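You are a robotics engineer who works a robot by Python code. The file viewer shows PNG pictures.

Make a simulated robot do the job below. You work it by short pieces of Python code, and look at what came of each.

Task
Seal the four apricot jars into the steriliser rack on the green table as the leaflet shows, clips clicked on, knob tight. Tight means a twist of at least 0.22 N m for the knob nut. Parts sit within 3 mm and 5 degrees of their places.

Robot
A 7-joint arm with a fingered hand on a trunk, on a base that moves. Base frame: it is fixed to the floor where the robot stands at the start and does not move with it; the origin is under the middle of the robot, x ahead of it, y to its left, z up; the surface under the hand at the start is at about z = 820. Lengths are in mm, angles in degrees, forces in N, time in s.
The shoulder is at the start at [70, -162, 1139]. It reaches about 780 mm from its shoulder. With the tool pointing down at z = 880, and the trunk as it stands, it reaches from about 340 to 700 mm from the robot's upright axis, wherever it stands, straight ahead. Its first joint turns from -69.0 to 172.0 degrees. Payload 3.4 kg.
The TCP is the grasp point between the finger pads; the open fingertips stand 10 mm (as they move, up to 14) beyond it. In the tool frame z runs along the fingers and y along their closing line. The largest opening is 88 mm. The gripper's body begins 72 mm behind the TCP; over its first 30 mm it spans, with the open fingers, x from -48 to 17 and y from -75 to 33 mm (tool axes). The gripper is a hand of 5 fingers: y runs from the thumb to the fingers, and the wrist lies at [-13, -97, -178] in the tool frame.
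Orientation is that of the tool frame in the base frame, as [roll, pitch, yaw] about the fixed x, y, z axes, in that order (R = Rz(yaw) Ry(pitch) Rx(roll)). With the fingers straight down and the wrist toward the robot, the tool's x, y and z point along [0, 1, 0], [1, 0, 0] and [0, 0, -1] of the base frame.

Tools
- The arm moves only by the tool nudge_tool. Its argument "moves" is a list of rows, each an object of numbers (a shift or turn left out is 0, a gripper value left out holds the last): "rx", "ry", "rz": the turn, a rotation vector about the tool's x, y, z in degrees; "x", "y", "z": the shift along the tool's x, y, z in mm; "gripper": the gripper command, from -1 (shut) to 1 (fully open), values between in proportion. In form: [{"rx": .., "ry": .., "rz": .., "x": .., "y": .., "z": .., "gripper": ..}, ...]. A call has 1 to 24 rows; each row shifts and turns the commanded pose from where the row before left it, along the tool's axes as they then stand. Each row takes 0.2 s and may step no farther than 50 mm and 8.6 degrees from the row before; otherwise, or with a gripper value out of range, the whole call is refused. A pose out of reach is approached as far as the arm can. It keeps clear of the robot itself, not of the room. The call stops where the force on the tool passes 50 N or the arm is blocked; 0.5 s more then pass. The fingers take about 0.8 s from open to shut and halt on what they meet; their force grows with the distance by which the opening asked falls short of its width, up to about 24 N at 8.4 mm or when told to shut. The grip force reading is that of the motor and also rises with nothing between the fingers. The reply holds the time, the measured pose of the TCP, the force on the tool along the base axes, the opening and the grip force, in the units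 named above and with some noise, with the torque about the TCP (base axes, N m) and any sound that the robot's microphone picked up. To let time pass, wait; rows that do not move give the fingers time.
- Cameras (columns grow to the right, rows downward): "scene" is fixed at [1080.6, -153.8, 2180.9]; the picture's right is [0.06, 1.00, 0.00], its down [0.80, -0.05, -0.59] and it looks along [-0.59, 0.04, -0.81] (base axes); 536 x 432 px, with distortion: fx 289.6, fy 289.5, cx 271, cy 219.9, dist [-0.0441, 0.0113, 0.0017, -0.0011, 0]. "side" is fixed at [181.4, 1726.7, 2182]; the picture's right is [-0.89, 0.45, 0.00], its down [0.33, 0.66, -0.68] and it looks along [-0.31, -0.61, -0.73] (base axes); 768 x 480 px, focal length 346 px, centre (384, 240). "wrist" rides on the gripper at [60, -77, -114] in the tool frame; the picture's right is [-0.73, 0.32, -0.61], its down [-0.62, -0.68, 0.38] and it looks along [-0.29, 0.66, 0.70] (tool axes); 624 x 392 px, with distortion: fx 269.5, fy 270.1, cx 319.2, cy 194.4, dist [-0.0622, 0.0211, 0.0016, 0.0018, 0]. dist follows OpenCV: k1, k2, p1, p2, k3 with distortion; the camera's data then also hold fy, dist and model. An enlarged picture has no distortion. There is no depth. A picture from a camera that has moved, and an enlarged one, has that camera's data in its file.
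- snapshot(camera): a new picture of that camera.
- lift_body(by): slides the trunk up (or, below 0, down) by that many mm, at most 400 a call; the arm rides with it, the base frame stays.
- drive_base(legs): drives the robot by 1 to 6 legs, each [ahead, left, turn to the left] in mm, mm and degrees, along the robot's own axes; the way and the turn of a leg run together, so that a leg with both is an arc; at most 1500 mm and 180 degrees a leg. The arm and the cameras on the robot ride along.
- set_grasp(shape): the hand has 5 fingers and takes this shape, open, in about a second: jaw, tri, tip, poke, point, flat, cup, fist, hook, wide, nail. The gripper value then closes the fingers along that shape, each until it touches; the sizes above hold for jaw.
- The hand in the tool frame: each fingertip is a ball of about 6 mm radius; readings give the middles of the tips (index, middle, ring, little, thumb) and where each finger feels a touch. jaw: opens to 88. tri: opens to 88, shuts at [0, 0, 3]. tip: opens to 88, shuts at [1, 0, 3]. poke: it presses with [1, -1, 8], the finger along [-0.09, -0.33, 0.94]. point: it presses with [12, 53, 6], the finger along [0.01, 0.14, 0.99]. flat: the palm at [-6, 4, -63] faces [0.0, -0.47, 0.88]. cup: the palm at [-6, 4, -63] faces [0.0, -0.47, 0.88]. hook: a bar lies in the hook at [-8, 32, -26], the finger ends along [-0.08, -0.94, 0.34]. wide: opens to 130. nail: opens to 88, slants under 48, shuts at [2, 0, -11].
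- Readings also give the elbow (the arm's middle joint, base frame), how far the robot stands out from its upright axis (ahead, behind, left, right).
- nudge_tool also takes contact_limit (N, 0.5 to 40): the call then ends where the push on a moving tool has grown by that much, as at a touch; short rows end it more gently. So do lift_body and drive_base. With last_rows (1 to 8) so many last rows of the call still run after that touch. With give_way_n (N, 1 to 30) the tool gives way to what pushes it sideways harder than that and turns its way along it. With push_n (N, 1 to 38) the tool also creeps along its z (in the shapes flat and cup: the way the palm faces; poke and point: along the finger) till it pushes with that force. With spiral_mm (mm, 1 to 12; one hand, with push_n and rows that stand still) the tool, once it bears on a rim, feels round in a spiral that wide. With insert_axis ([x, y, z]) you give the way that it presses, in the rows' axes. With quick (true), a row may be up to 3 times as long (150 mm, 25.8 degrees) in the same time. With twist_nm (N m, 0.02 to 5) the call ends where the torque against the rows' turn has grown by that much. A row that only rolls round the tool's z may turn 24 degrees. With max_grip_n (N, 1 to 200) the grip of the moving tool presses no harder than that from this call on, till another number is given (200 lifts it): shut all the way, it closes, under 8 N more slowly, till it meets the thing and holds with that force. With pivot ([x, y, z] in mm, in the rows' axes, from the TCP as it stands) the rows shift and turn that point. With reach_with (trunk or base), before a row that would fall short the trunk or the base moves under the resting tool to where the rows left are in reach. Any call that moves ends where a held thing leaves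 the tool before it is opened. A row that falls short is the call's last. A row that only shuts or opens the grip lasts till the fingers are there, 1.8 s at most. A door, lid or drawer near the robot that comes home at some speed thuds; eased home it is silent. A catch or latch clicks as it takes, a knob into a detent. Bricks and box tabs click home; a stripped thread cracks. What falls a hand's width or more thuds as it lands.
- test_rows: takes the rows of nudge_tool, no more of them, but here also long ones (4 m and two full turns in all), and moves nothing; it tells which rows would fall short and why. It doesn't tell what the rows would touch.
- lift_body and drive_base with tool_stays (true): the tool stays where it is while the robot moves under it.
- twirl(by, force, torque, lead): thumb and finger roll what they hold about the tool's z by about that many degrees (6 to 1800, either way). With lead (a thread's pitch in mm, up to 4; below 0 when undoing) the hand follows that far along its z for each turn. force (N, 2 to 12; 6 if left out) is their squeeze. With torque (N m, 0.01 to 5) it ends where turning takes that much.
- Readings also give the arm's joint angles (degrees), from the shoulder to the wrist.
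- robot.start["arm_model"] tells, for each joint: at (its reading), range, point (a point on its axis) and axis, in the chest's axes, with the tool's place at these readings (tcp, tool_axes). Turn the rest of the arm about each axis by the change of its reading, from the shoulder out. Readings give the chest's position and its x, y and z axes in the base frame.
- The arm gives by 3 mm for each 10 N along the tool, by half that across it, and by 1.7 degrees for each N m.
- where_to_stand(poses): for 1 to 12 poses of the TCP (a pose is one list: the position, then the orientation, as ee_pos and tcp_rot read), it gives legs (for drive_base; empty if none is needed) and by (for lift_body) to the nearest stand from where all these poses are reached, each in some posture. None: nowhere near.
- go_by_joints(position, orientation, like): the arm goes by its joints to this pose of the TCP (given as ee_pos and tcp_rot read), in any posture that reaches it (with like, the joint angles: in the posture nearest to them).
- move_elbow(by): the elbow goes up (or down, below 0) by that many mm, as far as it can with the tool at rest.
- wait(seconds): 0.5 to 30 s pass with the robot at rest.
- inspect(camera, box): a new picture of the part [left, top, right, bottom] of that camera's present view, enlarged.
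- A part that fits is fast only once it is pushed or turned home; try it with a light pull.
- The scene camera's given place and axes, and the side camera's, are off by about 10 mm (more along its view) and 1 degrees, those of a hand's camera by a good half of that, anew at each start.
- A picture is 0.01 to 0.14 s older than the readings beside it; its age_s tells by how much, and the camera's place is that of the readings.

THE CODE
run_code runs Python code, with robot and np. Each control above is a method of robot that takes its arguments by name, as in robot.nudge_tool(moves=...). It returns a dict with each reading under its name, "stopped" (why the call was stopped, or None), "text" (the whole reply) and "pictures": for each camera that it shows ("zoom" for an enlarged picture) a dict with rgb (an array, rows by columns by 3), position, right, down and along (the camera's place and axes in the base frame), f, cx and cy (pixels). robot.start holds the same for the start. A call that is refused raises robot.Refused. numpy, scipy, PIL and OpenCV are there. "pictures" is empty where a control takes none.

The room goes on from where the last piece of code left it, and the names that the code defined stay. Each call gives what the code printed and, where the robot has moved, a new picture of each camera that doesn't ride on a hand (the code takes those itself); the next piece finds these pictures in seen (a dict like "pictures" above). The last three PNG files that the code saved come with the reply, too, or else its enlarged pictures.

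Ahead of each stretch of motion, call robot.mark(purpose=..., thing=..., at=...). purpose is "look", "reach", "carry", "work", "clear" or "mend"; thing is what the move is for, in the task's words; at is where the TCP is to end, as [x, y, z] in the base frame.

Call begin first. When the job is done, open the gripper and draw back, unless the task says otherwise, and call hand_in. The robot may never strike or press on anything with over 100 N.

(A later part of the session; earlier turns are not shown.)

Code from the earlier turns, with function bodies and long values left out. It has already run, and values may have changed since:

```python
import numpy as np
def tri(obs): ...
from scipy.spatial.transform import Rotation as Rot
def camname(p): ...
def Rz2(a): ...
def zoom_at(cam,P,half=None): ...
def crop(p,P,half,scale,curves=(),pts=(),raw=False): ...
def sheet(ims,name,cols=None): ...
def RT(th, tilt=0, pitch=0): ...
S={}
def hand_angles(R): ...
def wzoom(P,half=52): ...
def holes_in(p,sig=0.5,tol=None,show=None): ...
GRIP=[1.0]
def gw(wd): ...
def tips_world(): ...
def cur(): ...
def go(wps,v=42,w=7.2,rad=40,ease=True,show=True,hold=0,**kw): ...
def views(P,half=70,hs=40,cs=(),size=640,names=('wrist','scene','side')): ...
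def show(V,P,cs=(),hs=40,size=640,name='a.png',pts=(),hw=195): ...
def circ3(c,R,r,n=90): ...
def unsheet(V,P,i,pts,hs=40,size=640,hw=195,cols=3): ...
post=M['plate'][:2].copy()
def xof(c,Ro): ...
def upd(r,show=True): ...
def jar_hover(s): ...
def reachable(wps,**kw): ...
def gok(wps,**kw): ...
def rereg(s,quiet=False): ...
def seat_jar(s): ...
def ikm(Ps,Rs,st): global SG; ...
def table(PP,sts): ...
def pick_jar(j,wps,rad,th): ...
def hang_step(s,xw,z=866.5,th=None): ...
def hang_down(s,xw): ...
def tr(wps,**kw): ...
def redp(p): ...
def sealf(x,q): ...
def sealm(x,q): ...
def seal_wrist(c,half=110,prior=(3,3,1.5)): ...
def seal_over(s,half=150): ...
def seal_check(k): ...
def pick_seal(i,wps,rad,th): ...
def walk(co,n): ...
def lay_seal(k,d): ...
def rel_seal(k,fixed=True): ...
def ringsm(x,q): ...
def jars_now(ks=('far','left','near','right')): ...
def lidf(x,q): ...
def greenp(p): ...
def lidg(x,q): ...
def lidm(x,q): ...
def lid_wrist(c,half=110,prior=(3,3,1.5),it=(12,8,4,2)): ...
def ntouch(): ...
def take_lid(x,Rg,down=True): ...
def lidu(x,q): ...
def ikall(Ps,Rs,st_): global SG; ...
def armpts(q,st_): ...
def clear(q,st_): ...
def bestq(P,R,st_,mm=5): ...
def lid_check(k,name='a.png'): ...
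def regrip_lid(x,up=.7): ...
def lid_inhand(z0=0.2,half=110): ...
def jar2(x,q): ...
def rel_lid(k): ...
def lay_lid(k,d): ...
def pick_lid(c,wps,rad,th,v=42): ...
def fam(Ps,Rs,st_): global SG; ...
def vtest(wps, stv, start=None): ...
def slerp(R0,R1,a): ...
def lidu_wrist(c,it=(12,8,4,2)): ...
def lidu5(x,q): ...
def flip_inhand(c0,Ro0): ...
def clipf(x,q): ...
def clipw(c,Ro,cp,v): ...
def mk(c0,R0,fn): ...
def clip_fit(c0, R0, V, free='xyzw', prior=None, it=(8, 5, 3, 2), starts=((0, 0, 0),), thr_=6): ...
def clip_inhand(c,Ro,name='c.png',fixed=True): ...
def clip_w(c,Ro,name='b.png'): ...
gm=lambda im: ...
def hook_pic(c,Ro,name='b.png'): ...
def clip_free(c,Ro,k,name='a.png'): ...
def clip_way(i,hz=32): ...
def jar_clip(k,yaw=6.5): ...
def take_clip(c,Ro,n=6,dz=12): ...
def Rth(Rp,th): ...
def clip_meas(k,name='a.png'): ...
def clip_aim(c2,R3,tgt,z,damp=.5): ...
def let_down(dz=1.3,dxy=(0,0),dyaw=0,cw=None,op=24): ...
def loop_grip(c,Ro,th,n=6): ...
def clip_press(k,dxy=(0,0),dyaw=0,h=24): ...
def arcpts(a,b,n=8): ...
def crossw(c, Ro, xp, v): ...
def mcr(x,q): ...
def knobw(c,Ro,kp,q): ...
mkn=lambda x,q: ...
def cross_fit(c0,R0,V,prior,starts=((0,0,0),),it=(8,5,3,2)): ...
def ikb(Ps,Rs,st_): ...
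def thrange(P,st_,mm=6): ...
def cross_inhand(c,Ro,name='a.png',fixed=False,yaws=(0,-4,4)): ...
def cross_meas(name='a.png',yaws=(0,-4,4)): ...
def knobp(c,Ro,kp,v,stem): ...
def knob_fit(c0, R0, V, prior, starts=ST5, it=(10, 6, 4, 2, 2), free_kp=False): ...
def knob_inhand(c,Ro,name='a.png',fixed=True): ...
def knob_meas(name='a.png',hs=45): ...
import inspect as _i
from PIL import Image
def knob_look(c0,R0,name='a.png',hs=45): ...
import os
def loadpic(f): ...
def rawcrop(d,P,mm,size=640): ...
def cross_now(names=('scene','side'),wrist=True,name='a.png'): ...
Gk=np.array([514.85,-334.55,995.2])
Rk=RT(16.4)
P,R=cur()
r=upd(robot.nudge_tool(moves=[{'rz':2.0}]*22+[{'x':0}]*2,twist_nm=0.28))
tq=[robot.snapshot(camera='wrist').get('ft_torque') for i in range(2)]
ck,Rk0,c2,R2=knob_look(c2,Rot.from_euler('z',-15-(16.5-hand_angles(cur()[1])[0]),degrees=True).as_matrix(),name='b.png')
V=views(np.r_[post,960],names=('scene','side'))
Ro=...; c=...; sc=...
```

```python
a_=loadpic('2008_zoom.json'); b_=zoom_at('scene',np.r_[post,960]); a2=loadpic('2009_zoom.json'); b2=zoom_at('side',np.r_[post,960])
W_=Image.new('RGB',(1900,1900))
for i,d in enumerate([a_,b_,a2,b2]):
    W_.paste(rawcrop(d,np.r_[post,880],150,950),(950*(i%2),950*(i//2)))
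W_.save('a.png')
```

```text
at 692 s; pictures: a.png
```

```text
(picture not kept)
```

```python
r=upd(robot.nudge_tool(moves=[{'rz':1.5}]*22+[{'x':0}]*2,twist_nm=0.15,max_grip_n=22))
print(r['text'])
ck,Rk0,c2,R2=knob_look(c2,Rot.from_euler('z',-27,degrees=True).as_matrix(),name='b.png')
V=views(np.r_[post,960],names=('scene','side'))
c,Ro,sc,cv=cross_fit([514.5,-333.8,969.8],Rot.from_euler('z',1,degrees=True).as_matrix(),V,[3,3,2,4],starts=((0,0,0),(0,0,-1))); print('cross',xof(c,Ro).round(2),sc)
_=holes_in(V[0])
```

```text
P [ 516.4 -332.7  996.6] (ee [1.6 0.1 0.7] ) ang [-22.1   0.2   0.2] F [1.0, 1.0, 1.0] w 24.2 gf 21.7 q [ 109    2 -111   86 -108   70  -87] | touch: [[6.2, 16.1, 4.0], [-6.3, 18.4, 4.5], -, -, [0.1, -17.4, 2.8]] | stopped in row 18: the torque grew by the amount asked; the commanded pose is now the measured one
t: 699.0
ee_pos: [518.0, -332.6, 997.3]
tcp_rot: [-179.9, -0.3, 67.9]
force: [1.0, 1.0, 1.0]
ft_torque: [0.02, 0.01, 0.35]
gripper_width: 24.2
grasp_force: 21.7
shape: tri
fingertips: [[7.9, 19.3, 2.8], [-7.1, 21.1, 3.1], [-21.5, -4.1, -55.3], [-31.5, -4.7, -58.5], [1.5, -20.8, 2.1]]
touch: [[6.2, 16.1, 4.0], [-6.3, 18.4, 4.5], -, -, [0.1, -17.4, 2.8]]
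joint angles: [108.7, 2.4, -110.9, 85.6, -107.8, 69.9, -87.0]
elbow: [264.1, -506.7, 1242.5]
joints allow a turn about the tool's z of: [40.0, -60.0]
trunk travel left (down, up): [-640.0, 300.0]
robot x, y, heading: [-31.8, -246.7, -18.5]
stands out: [601.0, 261.0, 261.0, 261.0]
chest position: [-34.9, -250.9, 1153.3]
chest axes: [[0.9475, -0.3198, -0.0012], [0.3198, 0.9475, 0.0002], [0.0011, -0.0006, 1.0]]
stopped in row 18: the torque grew by the amount asked; the commanded pose is now the measured one
all [ 515.77 -334.23  998.11   -1.26    2.33  -26.62] 47.1 fixed [ 514.99 -334.48  998.07   -1.27    1.06  -38.53] 35.1
  stem bottom vs post [-0.61 -0.75] z 968.9
cross [ 514.83 -333.74  969.6     0.      0.     -0.11] 35.496933
holes 14 median offset px [-0.4 -0.4] f 1729.9
at 699 s; pictures: scene, side, b.png
```

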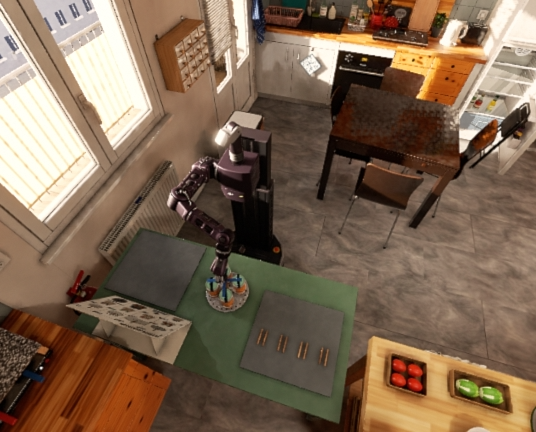

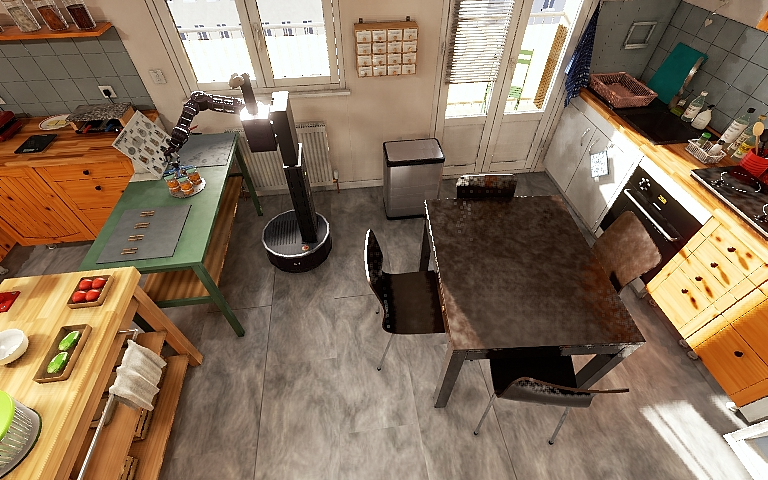

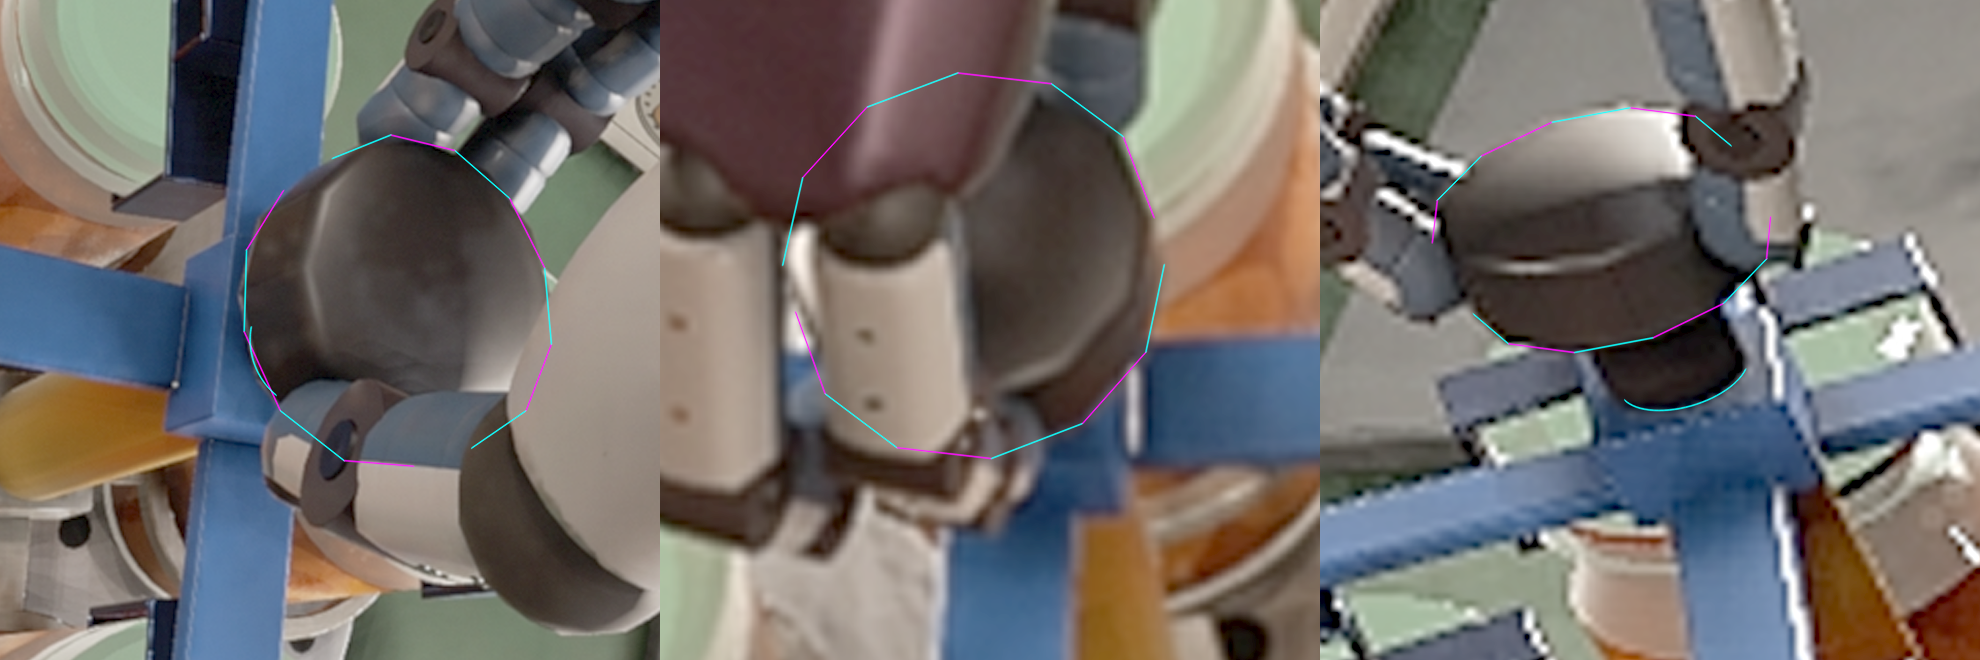

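```python
P,R=cur()
robot.mark(purpose='mend',thing='cross',at=[float(post[0]),float(post[1]),961.0])
r=upd(robot.set_grasp(shape='jaw')); GRIP[0]=1.0
print(S['fingertips'],S['ft_torque'])
ck,Rk0,c2,R2=knob_look(c2,Rot.from_euler('z',-40,degrees=True).as_matrix(),name='b.png')
cX,RX=cross_now()
```

```text
P [ 515.2 -333.   996.7] (ee [1.4 0.5 0.3] ) ang [-22.8   0.3   0.2] F [-0.3, 0.1, 0.7] w 78.8 gf 0.1 q [ 109    2 -111   86 -108   70  -87] | 
[[4.7, 48.3, 2.2], [-8.4, 47.2, 4.3], [-24.3, 40.6, 2.2], [-35.4, 35.0, -10.1], [0.3, -46.8, 1.9]] [-0.05, 0.01, 0.0]
all [ 514.57 -333.57  998.51   -1.05    0.59  -39.95] 52.8 fixed [ 514.86 -334.75  998.22   -1.31   -0.    -38.  ] 36.9
  stem bottom vs post [-0.2  -1.04] z 969.0
fixed [ 514.78 -333.89  969.8     0.08    0.1     0.43] 33.6
fixed, level [ 514.76 -333.89  969.79    0.      0.      0.49] 33.6
all [ 514.52 -333.19  969.92   -0.32    0.34    0.3 ] 43.9
fixed [ 514.62 -334.01  969.52   -1.81   -0.31    1.03] 33.7
fixed, level [ 514.74 -333.93  969.79    0.      0.      0.49] 33.6
all [ 514.55 -333.25  969.94   -0.01    0.37    0.28] 43.3
fixed [ 514.71 -334.03  969.73    0.08   -0.11    0.76] 33.6
fixed, level [ 514.97 -334.03  969.68    0.      0.      0.8 ] 33.6
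all [ 514.8  -334.    969.57    0.15    0.18    0.85] 42.3
at 703 s; pictures: scene, side, b.png, a.png
```

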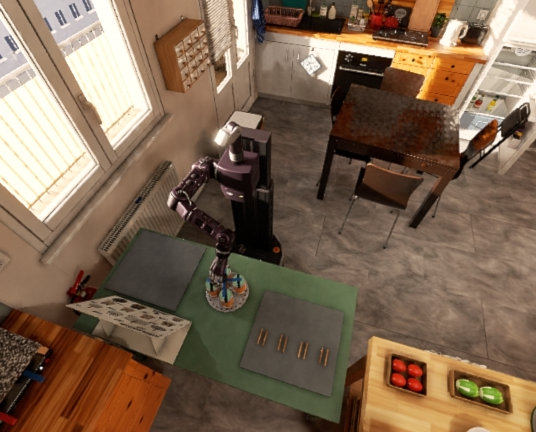

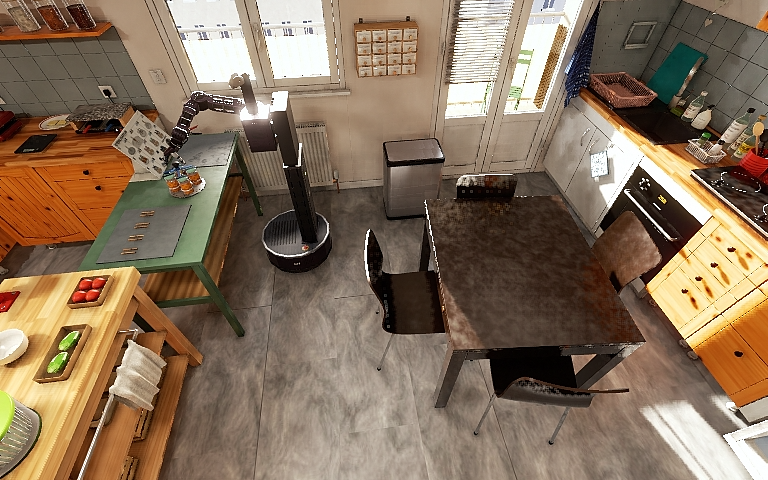

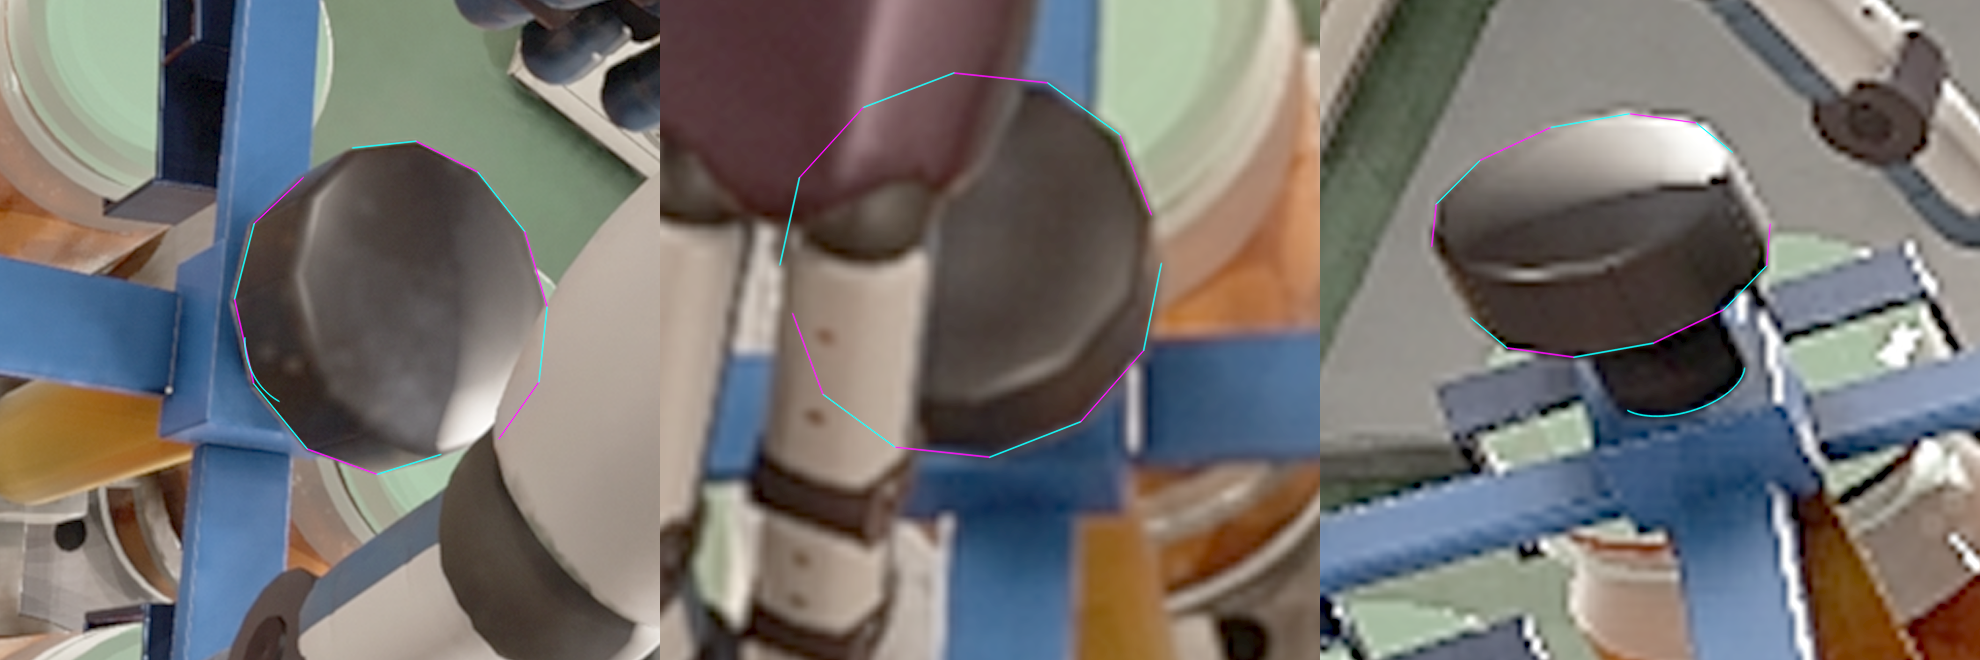

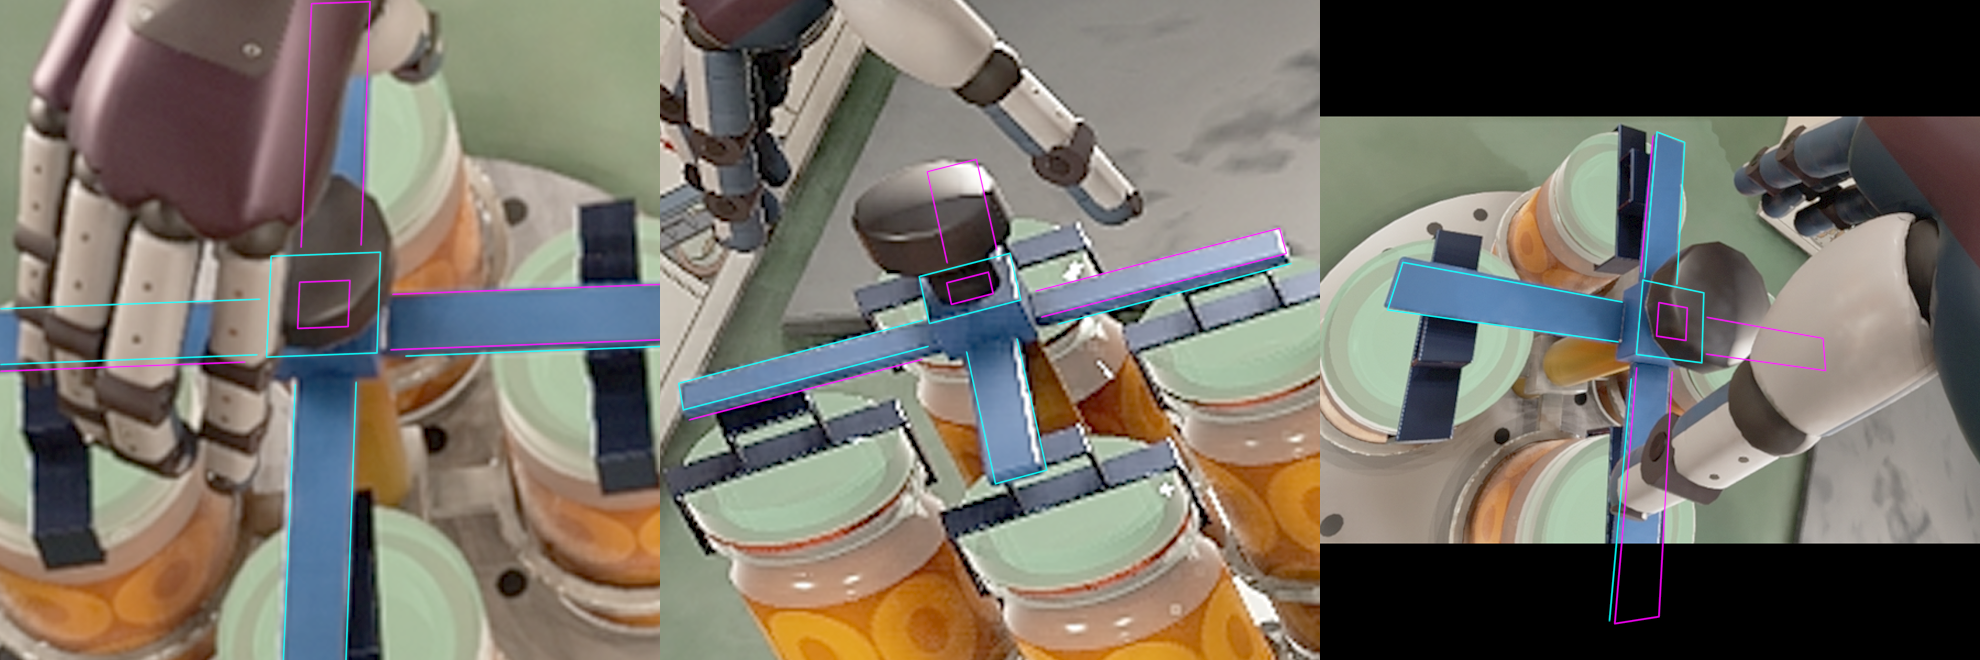

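```python
P,R=cur()
ckn_=P+R@np.array([2.5,0,-37.5])
cs_=[circ3(ckn_,np.eye(3),18.9,30),circ3(ckn_-[0,0,11.5],np.eye(3),18.9,30)]
Pc_=P+R@np.array([0,-10,-45])
V=[zoom_at('scene',Pc_),zoom_at('side',Pc_),wzoom(Pc_,200)]
ims=show(V,Pc_,cs_,hs=75,size=660,hw=300,name=None)
sheet([gm(i) for i in ims],'a.png',3)
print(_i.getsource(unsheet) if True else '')
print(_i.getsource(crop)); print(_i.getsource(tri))
```

```text
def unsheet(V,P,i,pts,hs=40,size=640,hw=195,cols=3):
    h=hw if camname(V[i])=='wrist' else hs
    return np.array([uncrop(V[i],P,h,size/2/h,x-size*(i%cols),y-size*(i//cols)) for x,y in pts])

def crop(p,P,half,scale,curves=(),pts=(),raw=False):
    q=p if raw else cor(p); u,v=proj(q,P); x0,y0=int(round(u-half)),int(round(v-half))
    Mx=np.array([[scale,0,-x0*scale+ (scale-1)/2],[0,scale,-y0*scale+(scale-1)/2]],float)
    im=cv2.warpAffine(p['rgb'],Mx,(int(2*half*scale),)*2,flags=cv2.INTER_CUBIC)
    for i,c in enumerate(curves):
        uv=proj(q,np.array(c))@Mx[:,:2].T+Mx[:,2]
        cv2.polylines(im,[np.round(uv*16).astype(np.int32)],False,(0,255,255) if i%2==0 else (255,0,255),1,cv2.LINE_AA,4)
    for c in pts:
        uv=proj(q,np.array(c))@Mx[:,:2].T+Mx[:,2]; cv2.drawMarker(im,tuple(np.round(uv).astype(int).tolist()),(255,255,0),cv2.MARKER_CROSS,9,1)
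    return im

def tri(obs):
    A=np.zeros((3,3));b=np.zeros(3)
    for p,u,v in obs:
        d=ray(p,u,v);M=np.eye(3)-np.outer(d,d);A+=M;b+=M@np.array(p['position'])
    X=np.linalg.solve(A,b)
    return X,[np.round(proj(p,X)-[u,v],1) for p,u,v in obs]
at 706 s; pictures: a.png
```

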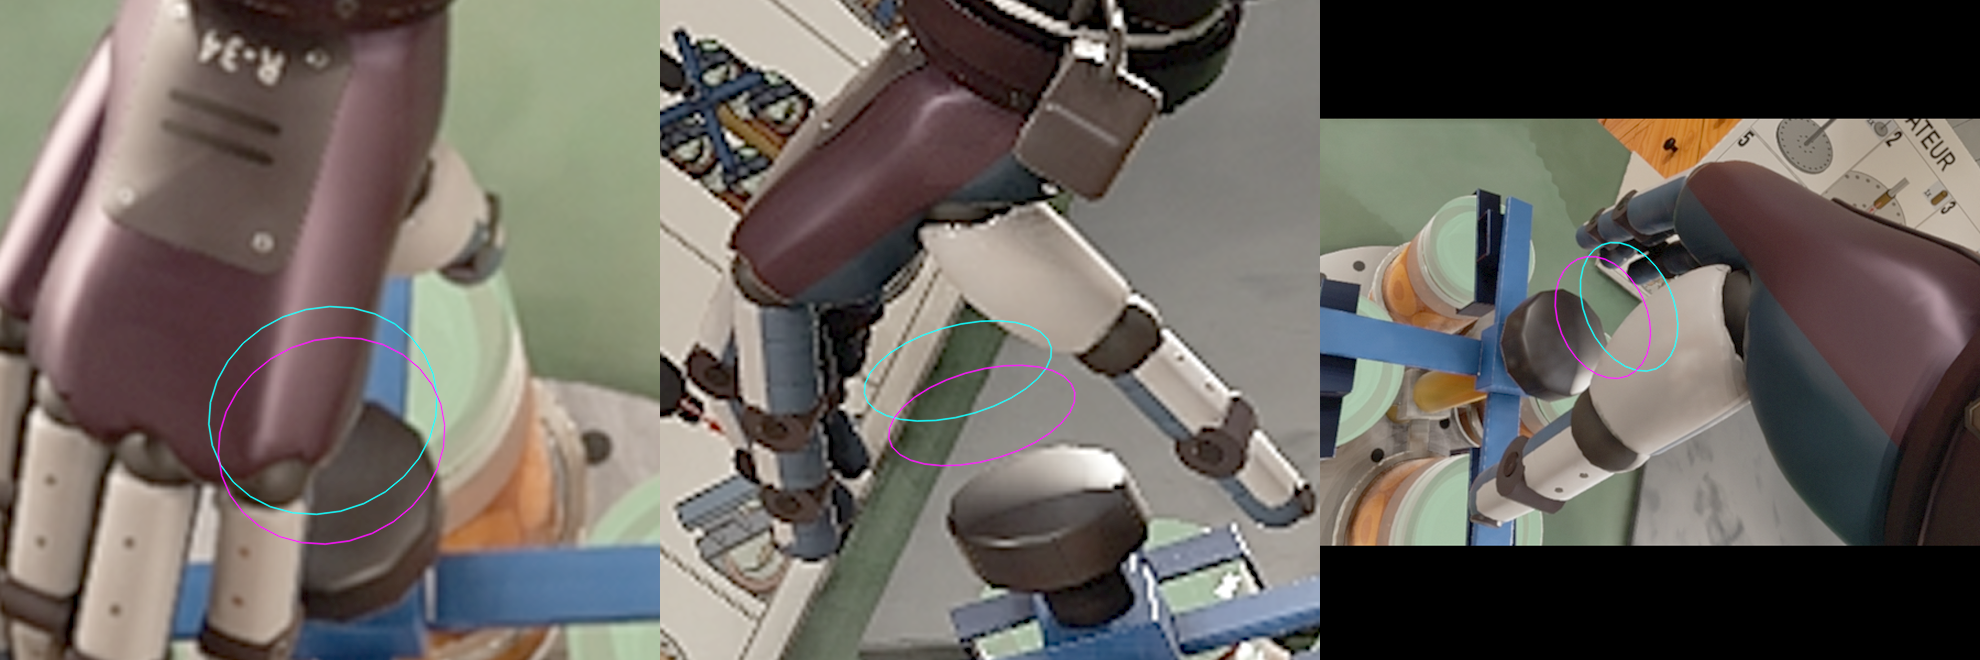

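```python
cx_=np.array([514.75,-333.9]); ya=0.45
ti=np.array([5,49,2.]); tt=np.array([0,-50,1.5]); Ld=np.linalg.norm((ti-tt)[:2]); off=16.3
th_=ya-np.degrees(np.arcsin(2*off/Ld))-np.degrees(np.arctan2(5,99)); Rx_=RT(th_)
pi_=np.r_[cx_+Rz2(ya)@np.array([41,-off]),957.2]; Gx=pi_-Rx_@ti
print(th_,Gx,'thumb',Gx+Rx_@tt,'knob in tool',Rx_.T@(np.r_[post,998.2]-Gx))
P,R=cur()
r=go([(Gx+[0,0,20],Rx_,1.0),(Gx,Rx_,1.0)],v=5,w=3,rad=8,hold=2,contact_limit=2.5)
print(S['fingertips']); tw_=tips_world(); print(((tw_[[0,4],:2]-cx_)@Rz2(ya)).round(1),tw_[[0,4],2].round(1))
Pc_=np.r_[post,965]
V=[zoom_at('scene',Pc_),zoom_at('side',Pc_),wzoom(Pc_,200)]
sheet([gm(i) for i in show(V,Pc_,[],hs=95,size=660,hw=300,name=None)],'a.png',3)
```

```text
-21.64170100356614 [ 508.48684097 -336.45377181  959.2       ] thumb [ 462.0114254  -318.01371357  957.7       ] knob in tool [  4.35665263   5.35029169 -39.        ]
P [ 508.7 -337.   959.4] (ee [2.  0.7 0.2] ) ang [-21.8  -0.1   0.1] F [0.4, 1.2, -0.6] w 80.7 gf 0.1 q [ 106    3 -114   88 -112   68  -83] | mean force: [0.02, -0.15, 0.22]
   off target [ 0.2 -0.5  0.2] [-0.1  0.2 -0.1] stopped: None
[[4.9, 48.7, 2.1], [-8.6, 49.6, 3.1], [-22.9, 49.9, -0.3], [-35.6, 48.7, -15.0], [0.3, -51.3, 0.3]]
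[[ 40.8 -16.9]
 [-53.5  16.7]] [957.2 959.2]
at 712 s; pictures: scene, side, a.png
```

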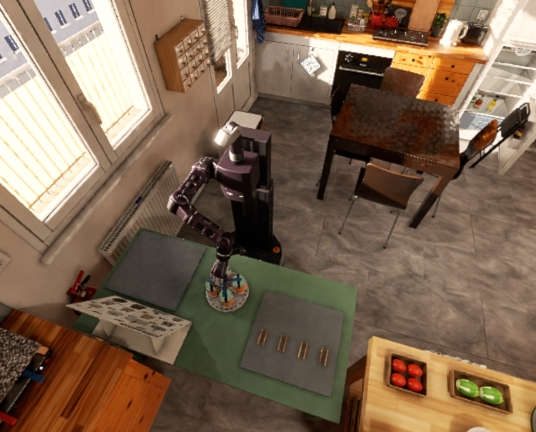

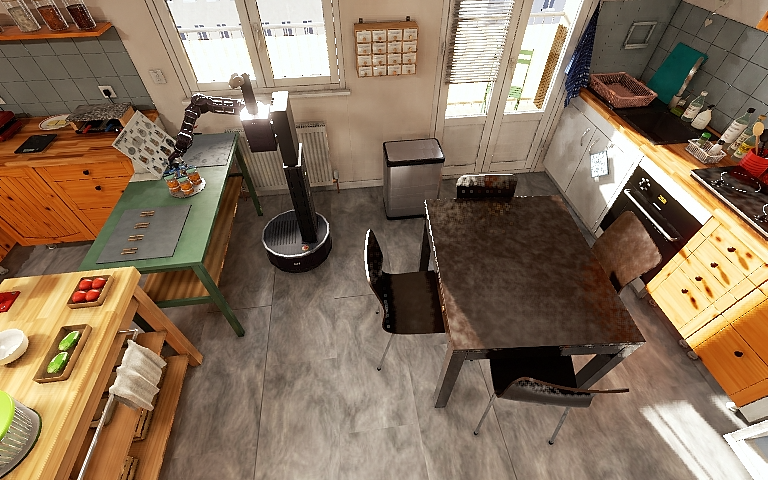

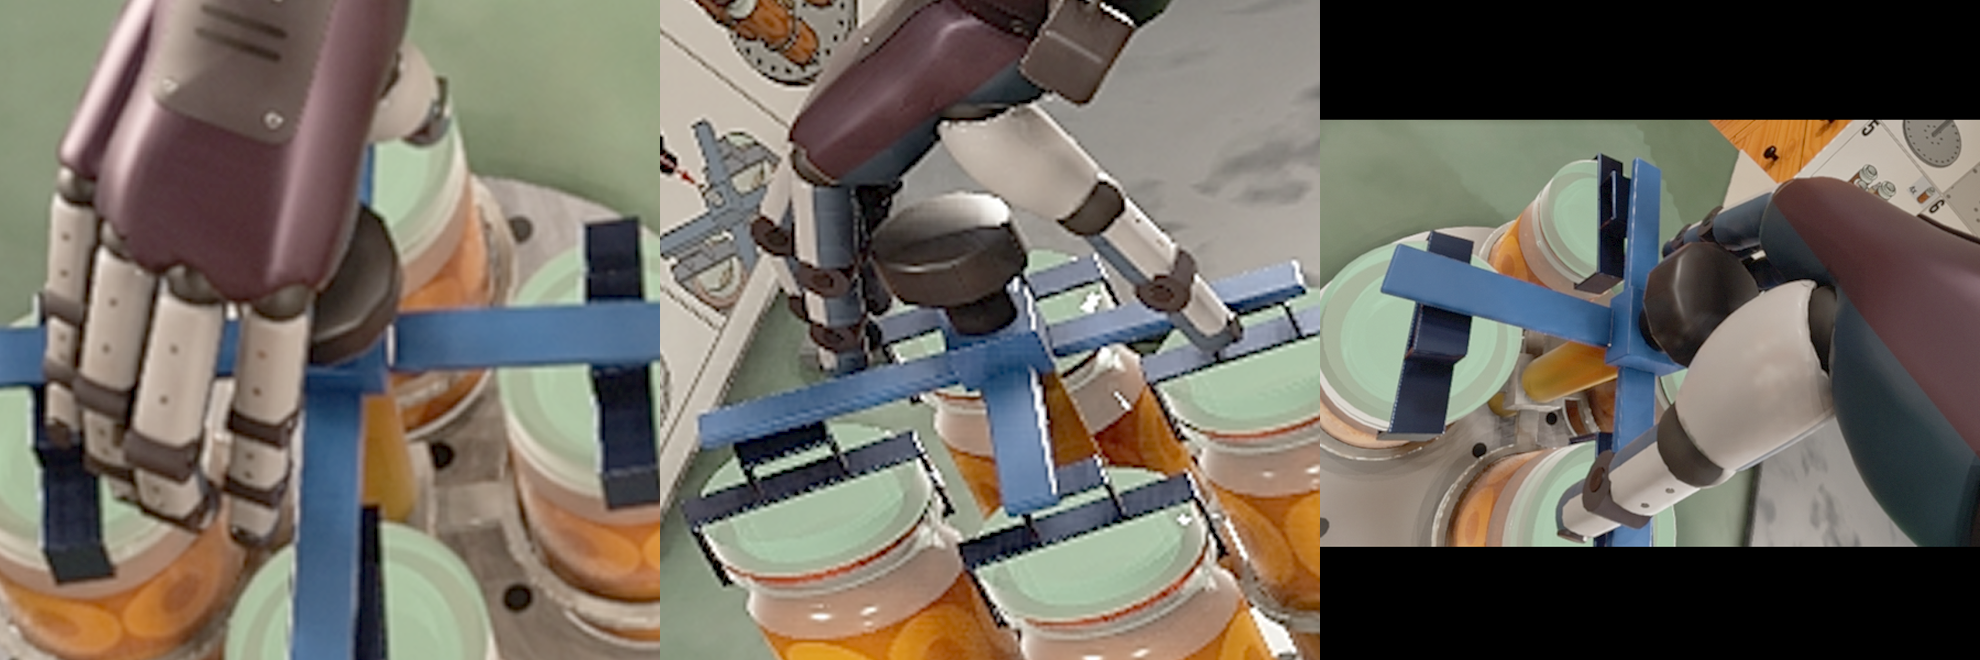

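```python
P,R=cur()
def about_post(P,R,a,d=(0,0,0)):
    D=Rot.from_euler('z',a,degrees=True).as_matrix(); c=np.r_[cx_,0]
    return c+D@(P-c)+np.array(d),D@R
w1=about_post(P,R,4.5,(0,0.4,-1.0)); w2=about_post(P,R,11.0,(0,0.4,-1.0))
robot.mark(purpose='mend',thing='cross',at=[float(a) for a in w2[0]])
r=go([(*w1,1.0),(*w2,1.0)],v=3,w=0.9,rad=0.5,hold=2,twist_nm=0.6)
print(S['ft_torque'],S['fingertips']); tw_=tips_world(); print(((tw_[[0,4],:2]-cx_)).round(1),tw_[[0,4],2].round(1))
cX,RX=cross_now()
```

```text
P [ 508.8 -337.6  957.5] (ee [2.2 0.5 0.9] ) ang [-11.4  -0.    0. ] F [-1.7, 0.1, -0.7] w 77.3 gf 0.0 q [ 105    6 -114   90 -114   62  -92] | mean force: [-1.17, -0.54, 0.54] | touch: [[8.6, 47.8, 0.8], -, -, -, [-3.2, -45.1, -0.7]]
   off target [-0.6  0.  -0.9] [ 0.1 -0.1 -0.6] stopped: None
[0.03, -0.01, -0.17] [[5.2, 50.2, 1.8], [-8.6, 49.6, 3.1], [-22.9, 49.9, -0.3], [-35.6, 48.7, -15.0], [1.2, -46.4, 1.5]]
[[ 44.3  -8.5]
 [-51.2   6.6]] [955.6 956. ]
fixed [ 514.5  -334.34  969.34    0.77    1.4     3.82] 31.3
fixed, level [ 514.33 -334.18  968.56    0.      0.      4.37] 31.7
all [ 514.85 -334.33  969.58    1.28    0.81    4.59] 38.6
fixed [ 514.64 -334.32  969.13    0.29    0.36    5.58] 32.5
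fixed, level [ 514.66 -334.27  969.16    0.      0.      5.79] 32.5
all [ 514.91 -334.03  969.15   -0.16    0.26    6.19] 41.4
fixed [ 514.63 -334.29  969.14    0.29    0.4     5.55] 32.5
fixed, level [ 514.6  -334.32  969.15    0.      0.      5.74] 32.5
all [ 514.93 -334.06  969.11   -0.08    0.26    6.22] 41.4
at 716 s; pictures: scene, side, a.png
```

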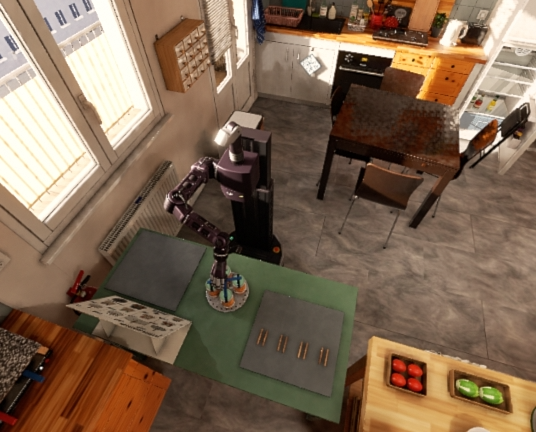

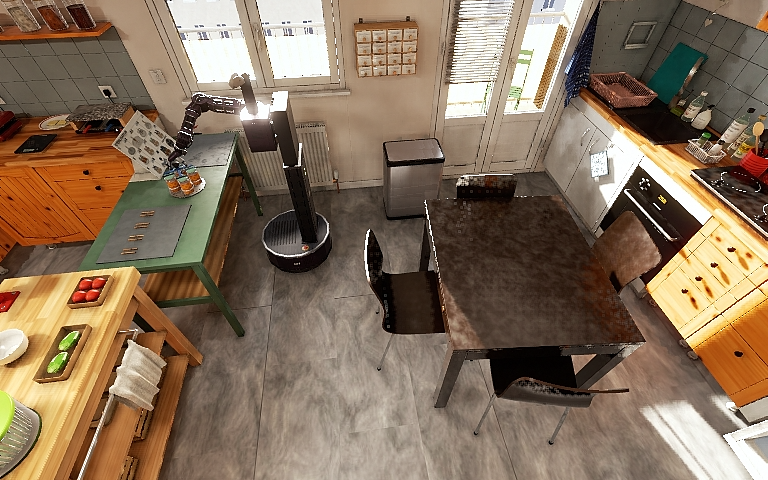

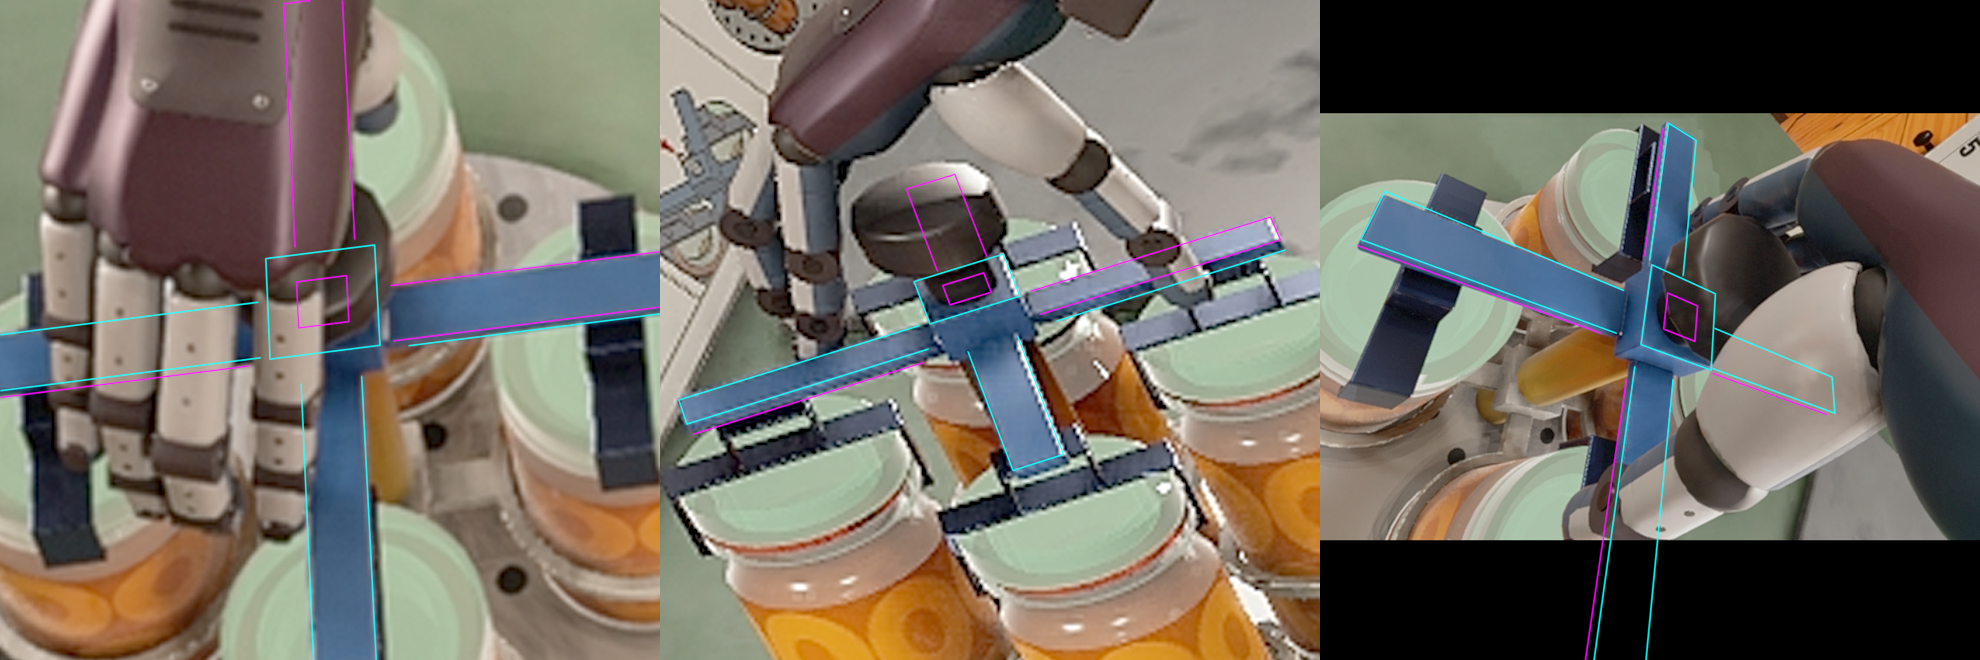

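```python
def knob_yaw(V,c0):
    res=[]
    for a in np.arange(-54,-24,5.):
        c,Ro,sc,cv=knob_fit(c0,Rot.from_euler('z',a,degrees=True).as_matrix(),V,[2,2,2,8],starts=((0,0,0),))
        res.append((round(sc,1),xof(c,Ro).round(1).tolist(),c,Ro,cv))
    res.sort(key=lambda a:-a[0]); [print(a[:2]) for a in res[:4]]
    return res[0][2:]
c0_=np.array([514.9,-334.5,998.2])
Vf=views(c0_-[0,0,15],names=('scene','side')); w_=wzoom(c0_-[0,0,5],130)
print('fixed'); c,Ro,cv=knob_yaw(Vf,c0_); print('all'); c,Ro,cv=knob_yaw([w_]+Vf,c0_)
sheet([gm(i) for i in show([w_]+Vf,c0_-[0,0,10],[],hs=30,size=660,hw=200,name=None)+show([w_]+Vf,c0_-[0,0,10],cv,hs=30,size=660,hw=200,name=None)],'a.png',3)
```

```text
fixed
(np.float32(34.9), [514.9, -334.8, 997.9, 0.0, 0.0, -33.8])
(np.float32(34.8), [514.9, -334.8, 997.9, 0.0, 0.0, -33.6])
(np.float32(34.7), [514.9, -334.8, 997.9, 0.0, 0.0, -33.3])
(np.float32(34.6), [514.9, -334.8, 997.9, 0.0, 0.0, -63.6])
all
(np.float32(40.1), [515.6, -334.4, 999.0, 0.0, 0.0, -35.5])
(np.float32(40.1), [515.5, -334.6, 998.8, 0.0, 0.0, -33.3])
(np.float32(40.0), [515.5, -334.6, 998.8, 0.0, 0.0, -63.1])
(np.float32(40.0), [515.5, -334.6, 998.8, 0.0, 0.0, -33.1])
at 719 s; pictures: a.png
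```

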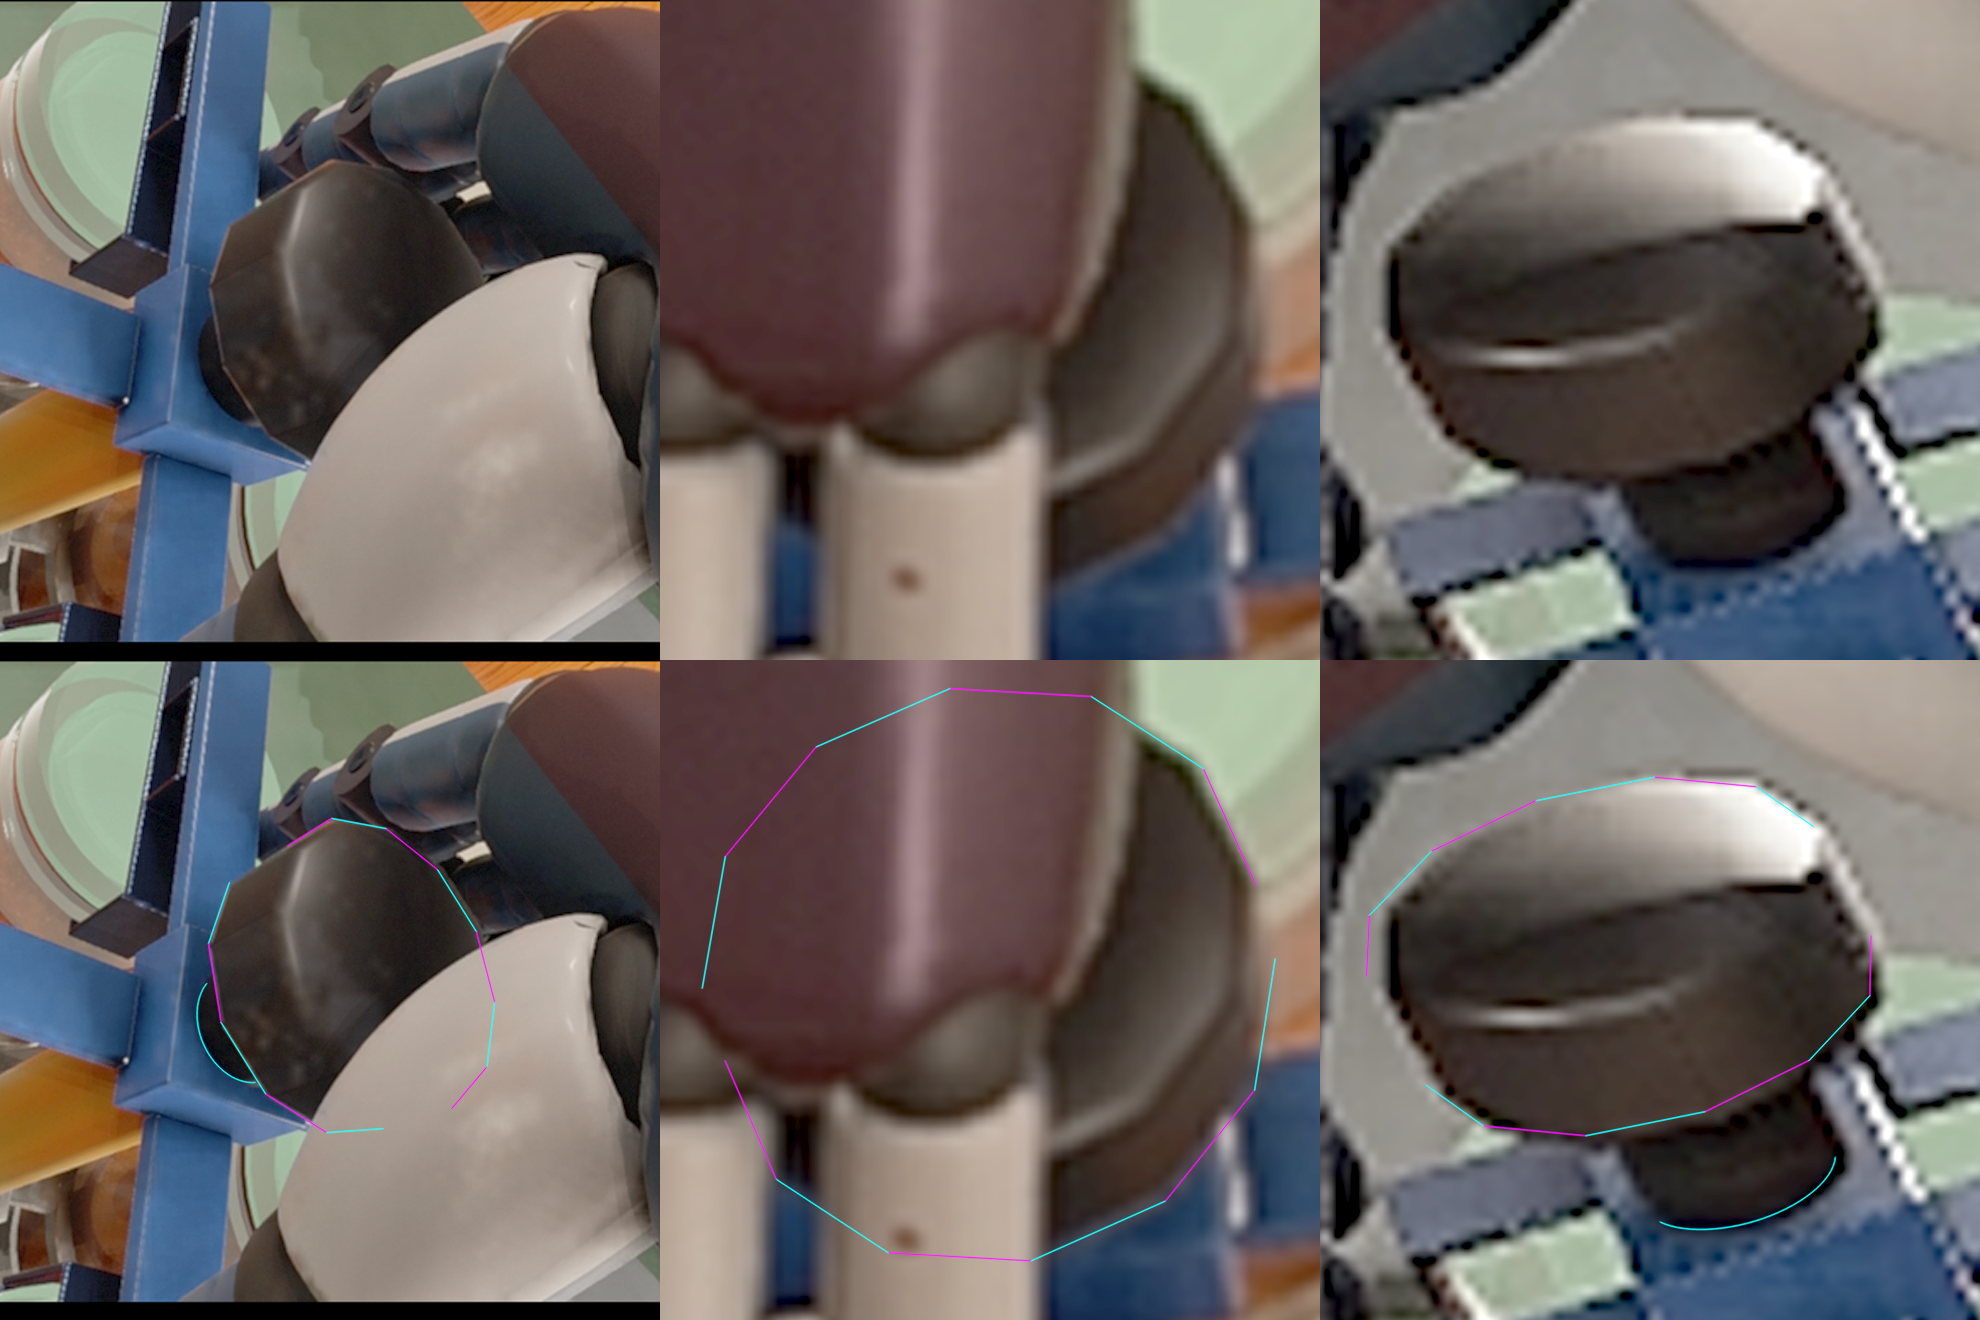

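```python
pp=sorted(os.listdir('pics'),key=lambda s:int(s.split('_')[0])); js=[f for f in pp if f.endswith('zoom.json')]
L_=[(f,camname(loadpic(f))) for f in js[-26:]]; print(L_)
sc_=[f for f,n in L_ if n=='scene']
ims=[gm(np.array(rawcrop(loadpic(f),np.array([514.9,-334.5,993]),45,480))) for f in sc_[-8:]]
sheet(ims,'a.png',4)
tq=[]
for i in range(3):
    r=robot.wait(seconds=0.5); tq.append(r['ft_torque'])
upd(r); print(tq)
```

```text
[('2116_zoom.json', 'side'), ('2118_zoom.json', 'scene'), ('2119_zoom.json', 'side'), ('2123_zoom.json', 'wrist'), ('2124_zoom.json', 'scene'), ('2125_zoom.json', 'side'), ('2126_zoom.json', 'scene'), ('2127_zoom.json', 'side'), ('2132_zoom.json', 'wrist'), ('2133_zoom.json', 'scene'), ('2134_zoom.json', 'side'), ('2135_zoom.json', 'scene'), ('2136_zoom.json', 'side'), ('2138_zoom.json', 'wrist'), ('2140_zoom.json', 'scene'), ('2141_zoom.json', 'side'), ('2143_zoom.json', 'wrist'), ('2146_zoom.json', 'scene'), ('2147_zoom.json', 'side'), ('2149_zoom.json', 'wrist'), ('2153_zoom.json', 'scene'), ('2154_zoom.json', 'side'), ('2156_zoom.json', 'wrist'), ('2158_zoom.json', 'scene'), ('2159_zoom.json', 'side'), ('2161_zoom.json', 'wrist')]
P [ 508.9 -338.6  957.9] (ee [ 1.3  0.5 -0.4] ) ang [-10.9   0.1   0.1] F [0.3, -1.2, 0.0] w 74.7 gf 0.0 q [ 105    6 -114   90 -114   61  -92] | mean force: [0.44, -0.31, -0.44] | touch: [[10.9, 41.4, 0.8], -, -, -, [-5.4, -43.3, 1.4]]
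[[0.01, 0.02, -0.08], [-0.05, 0.01, -0.07], [-0.01, -0.04, -0.05]]
at 723 s; pictures: scene, side, a.png
```

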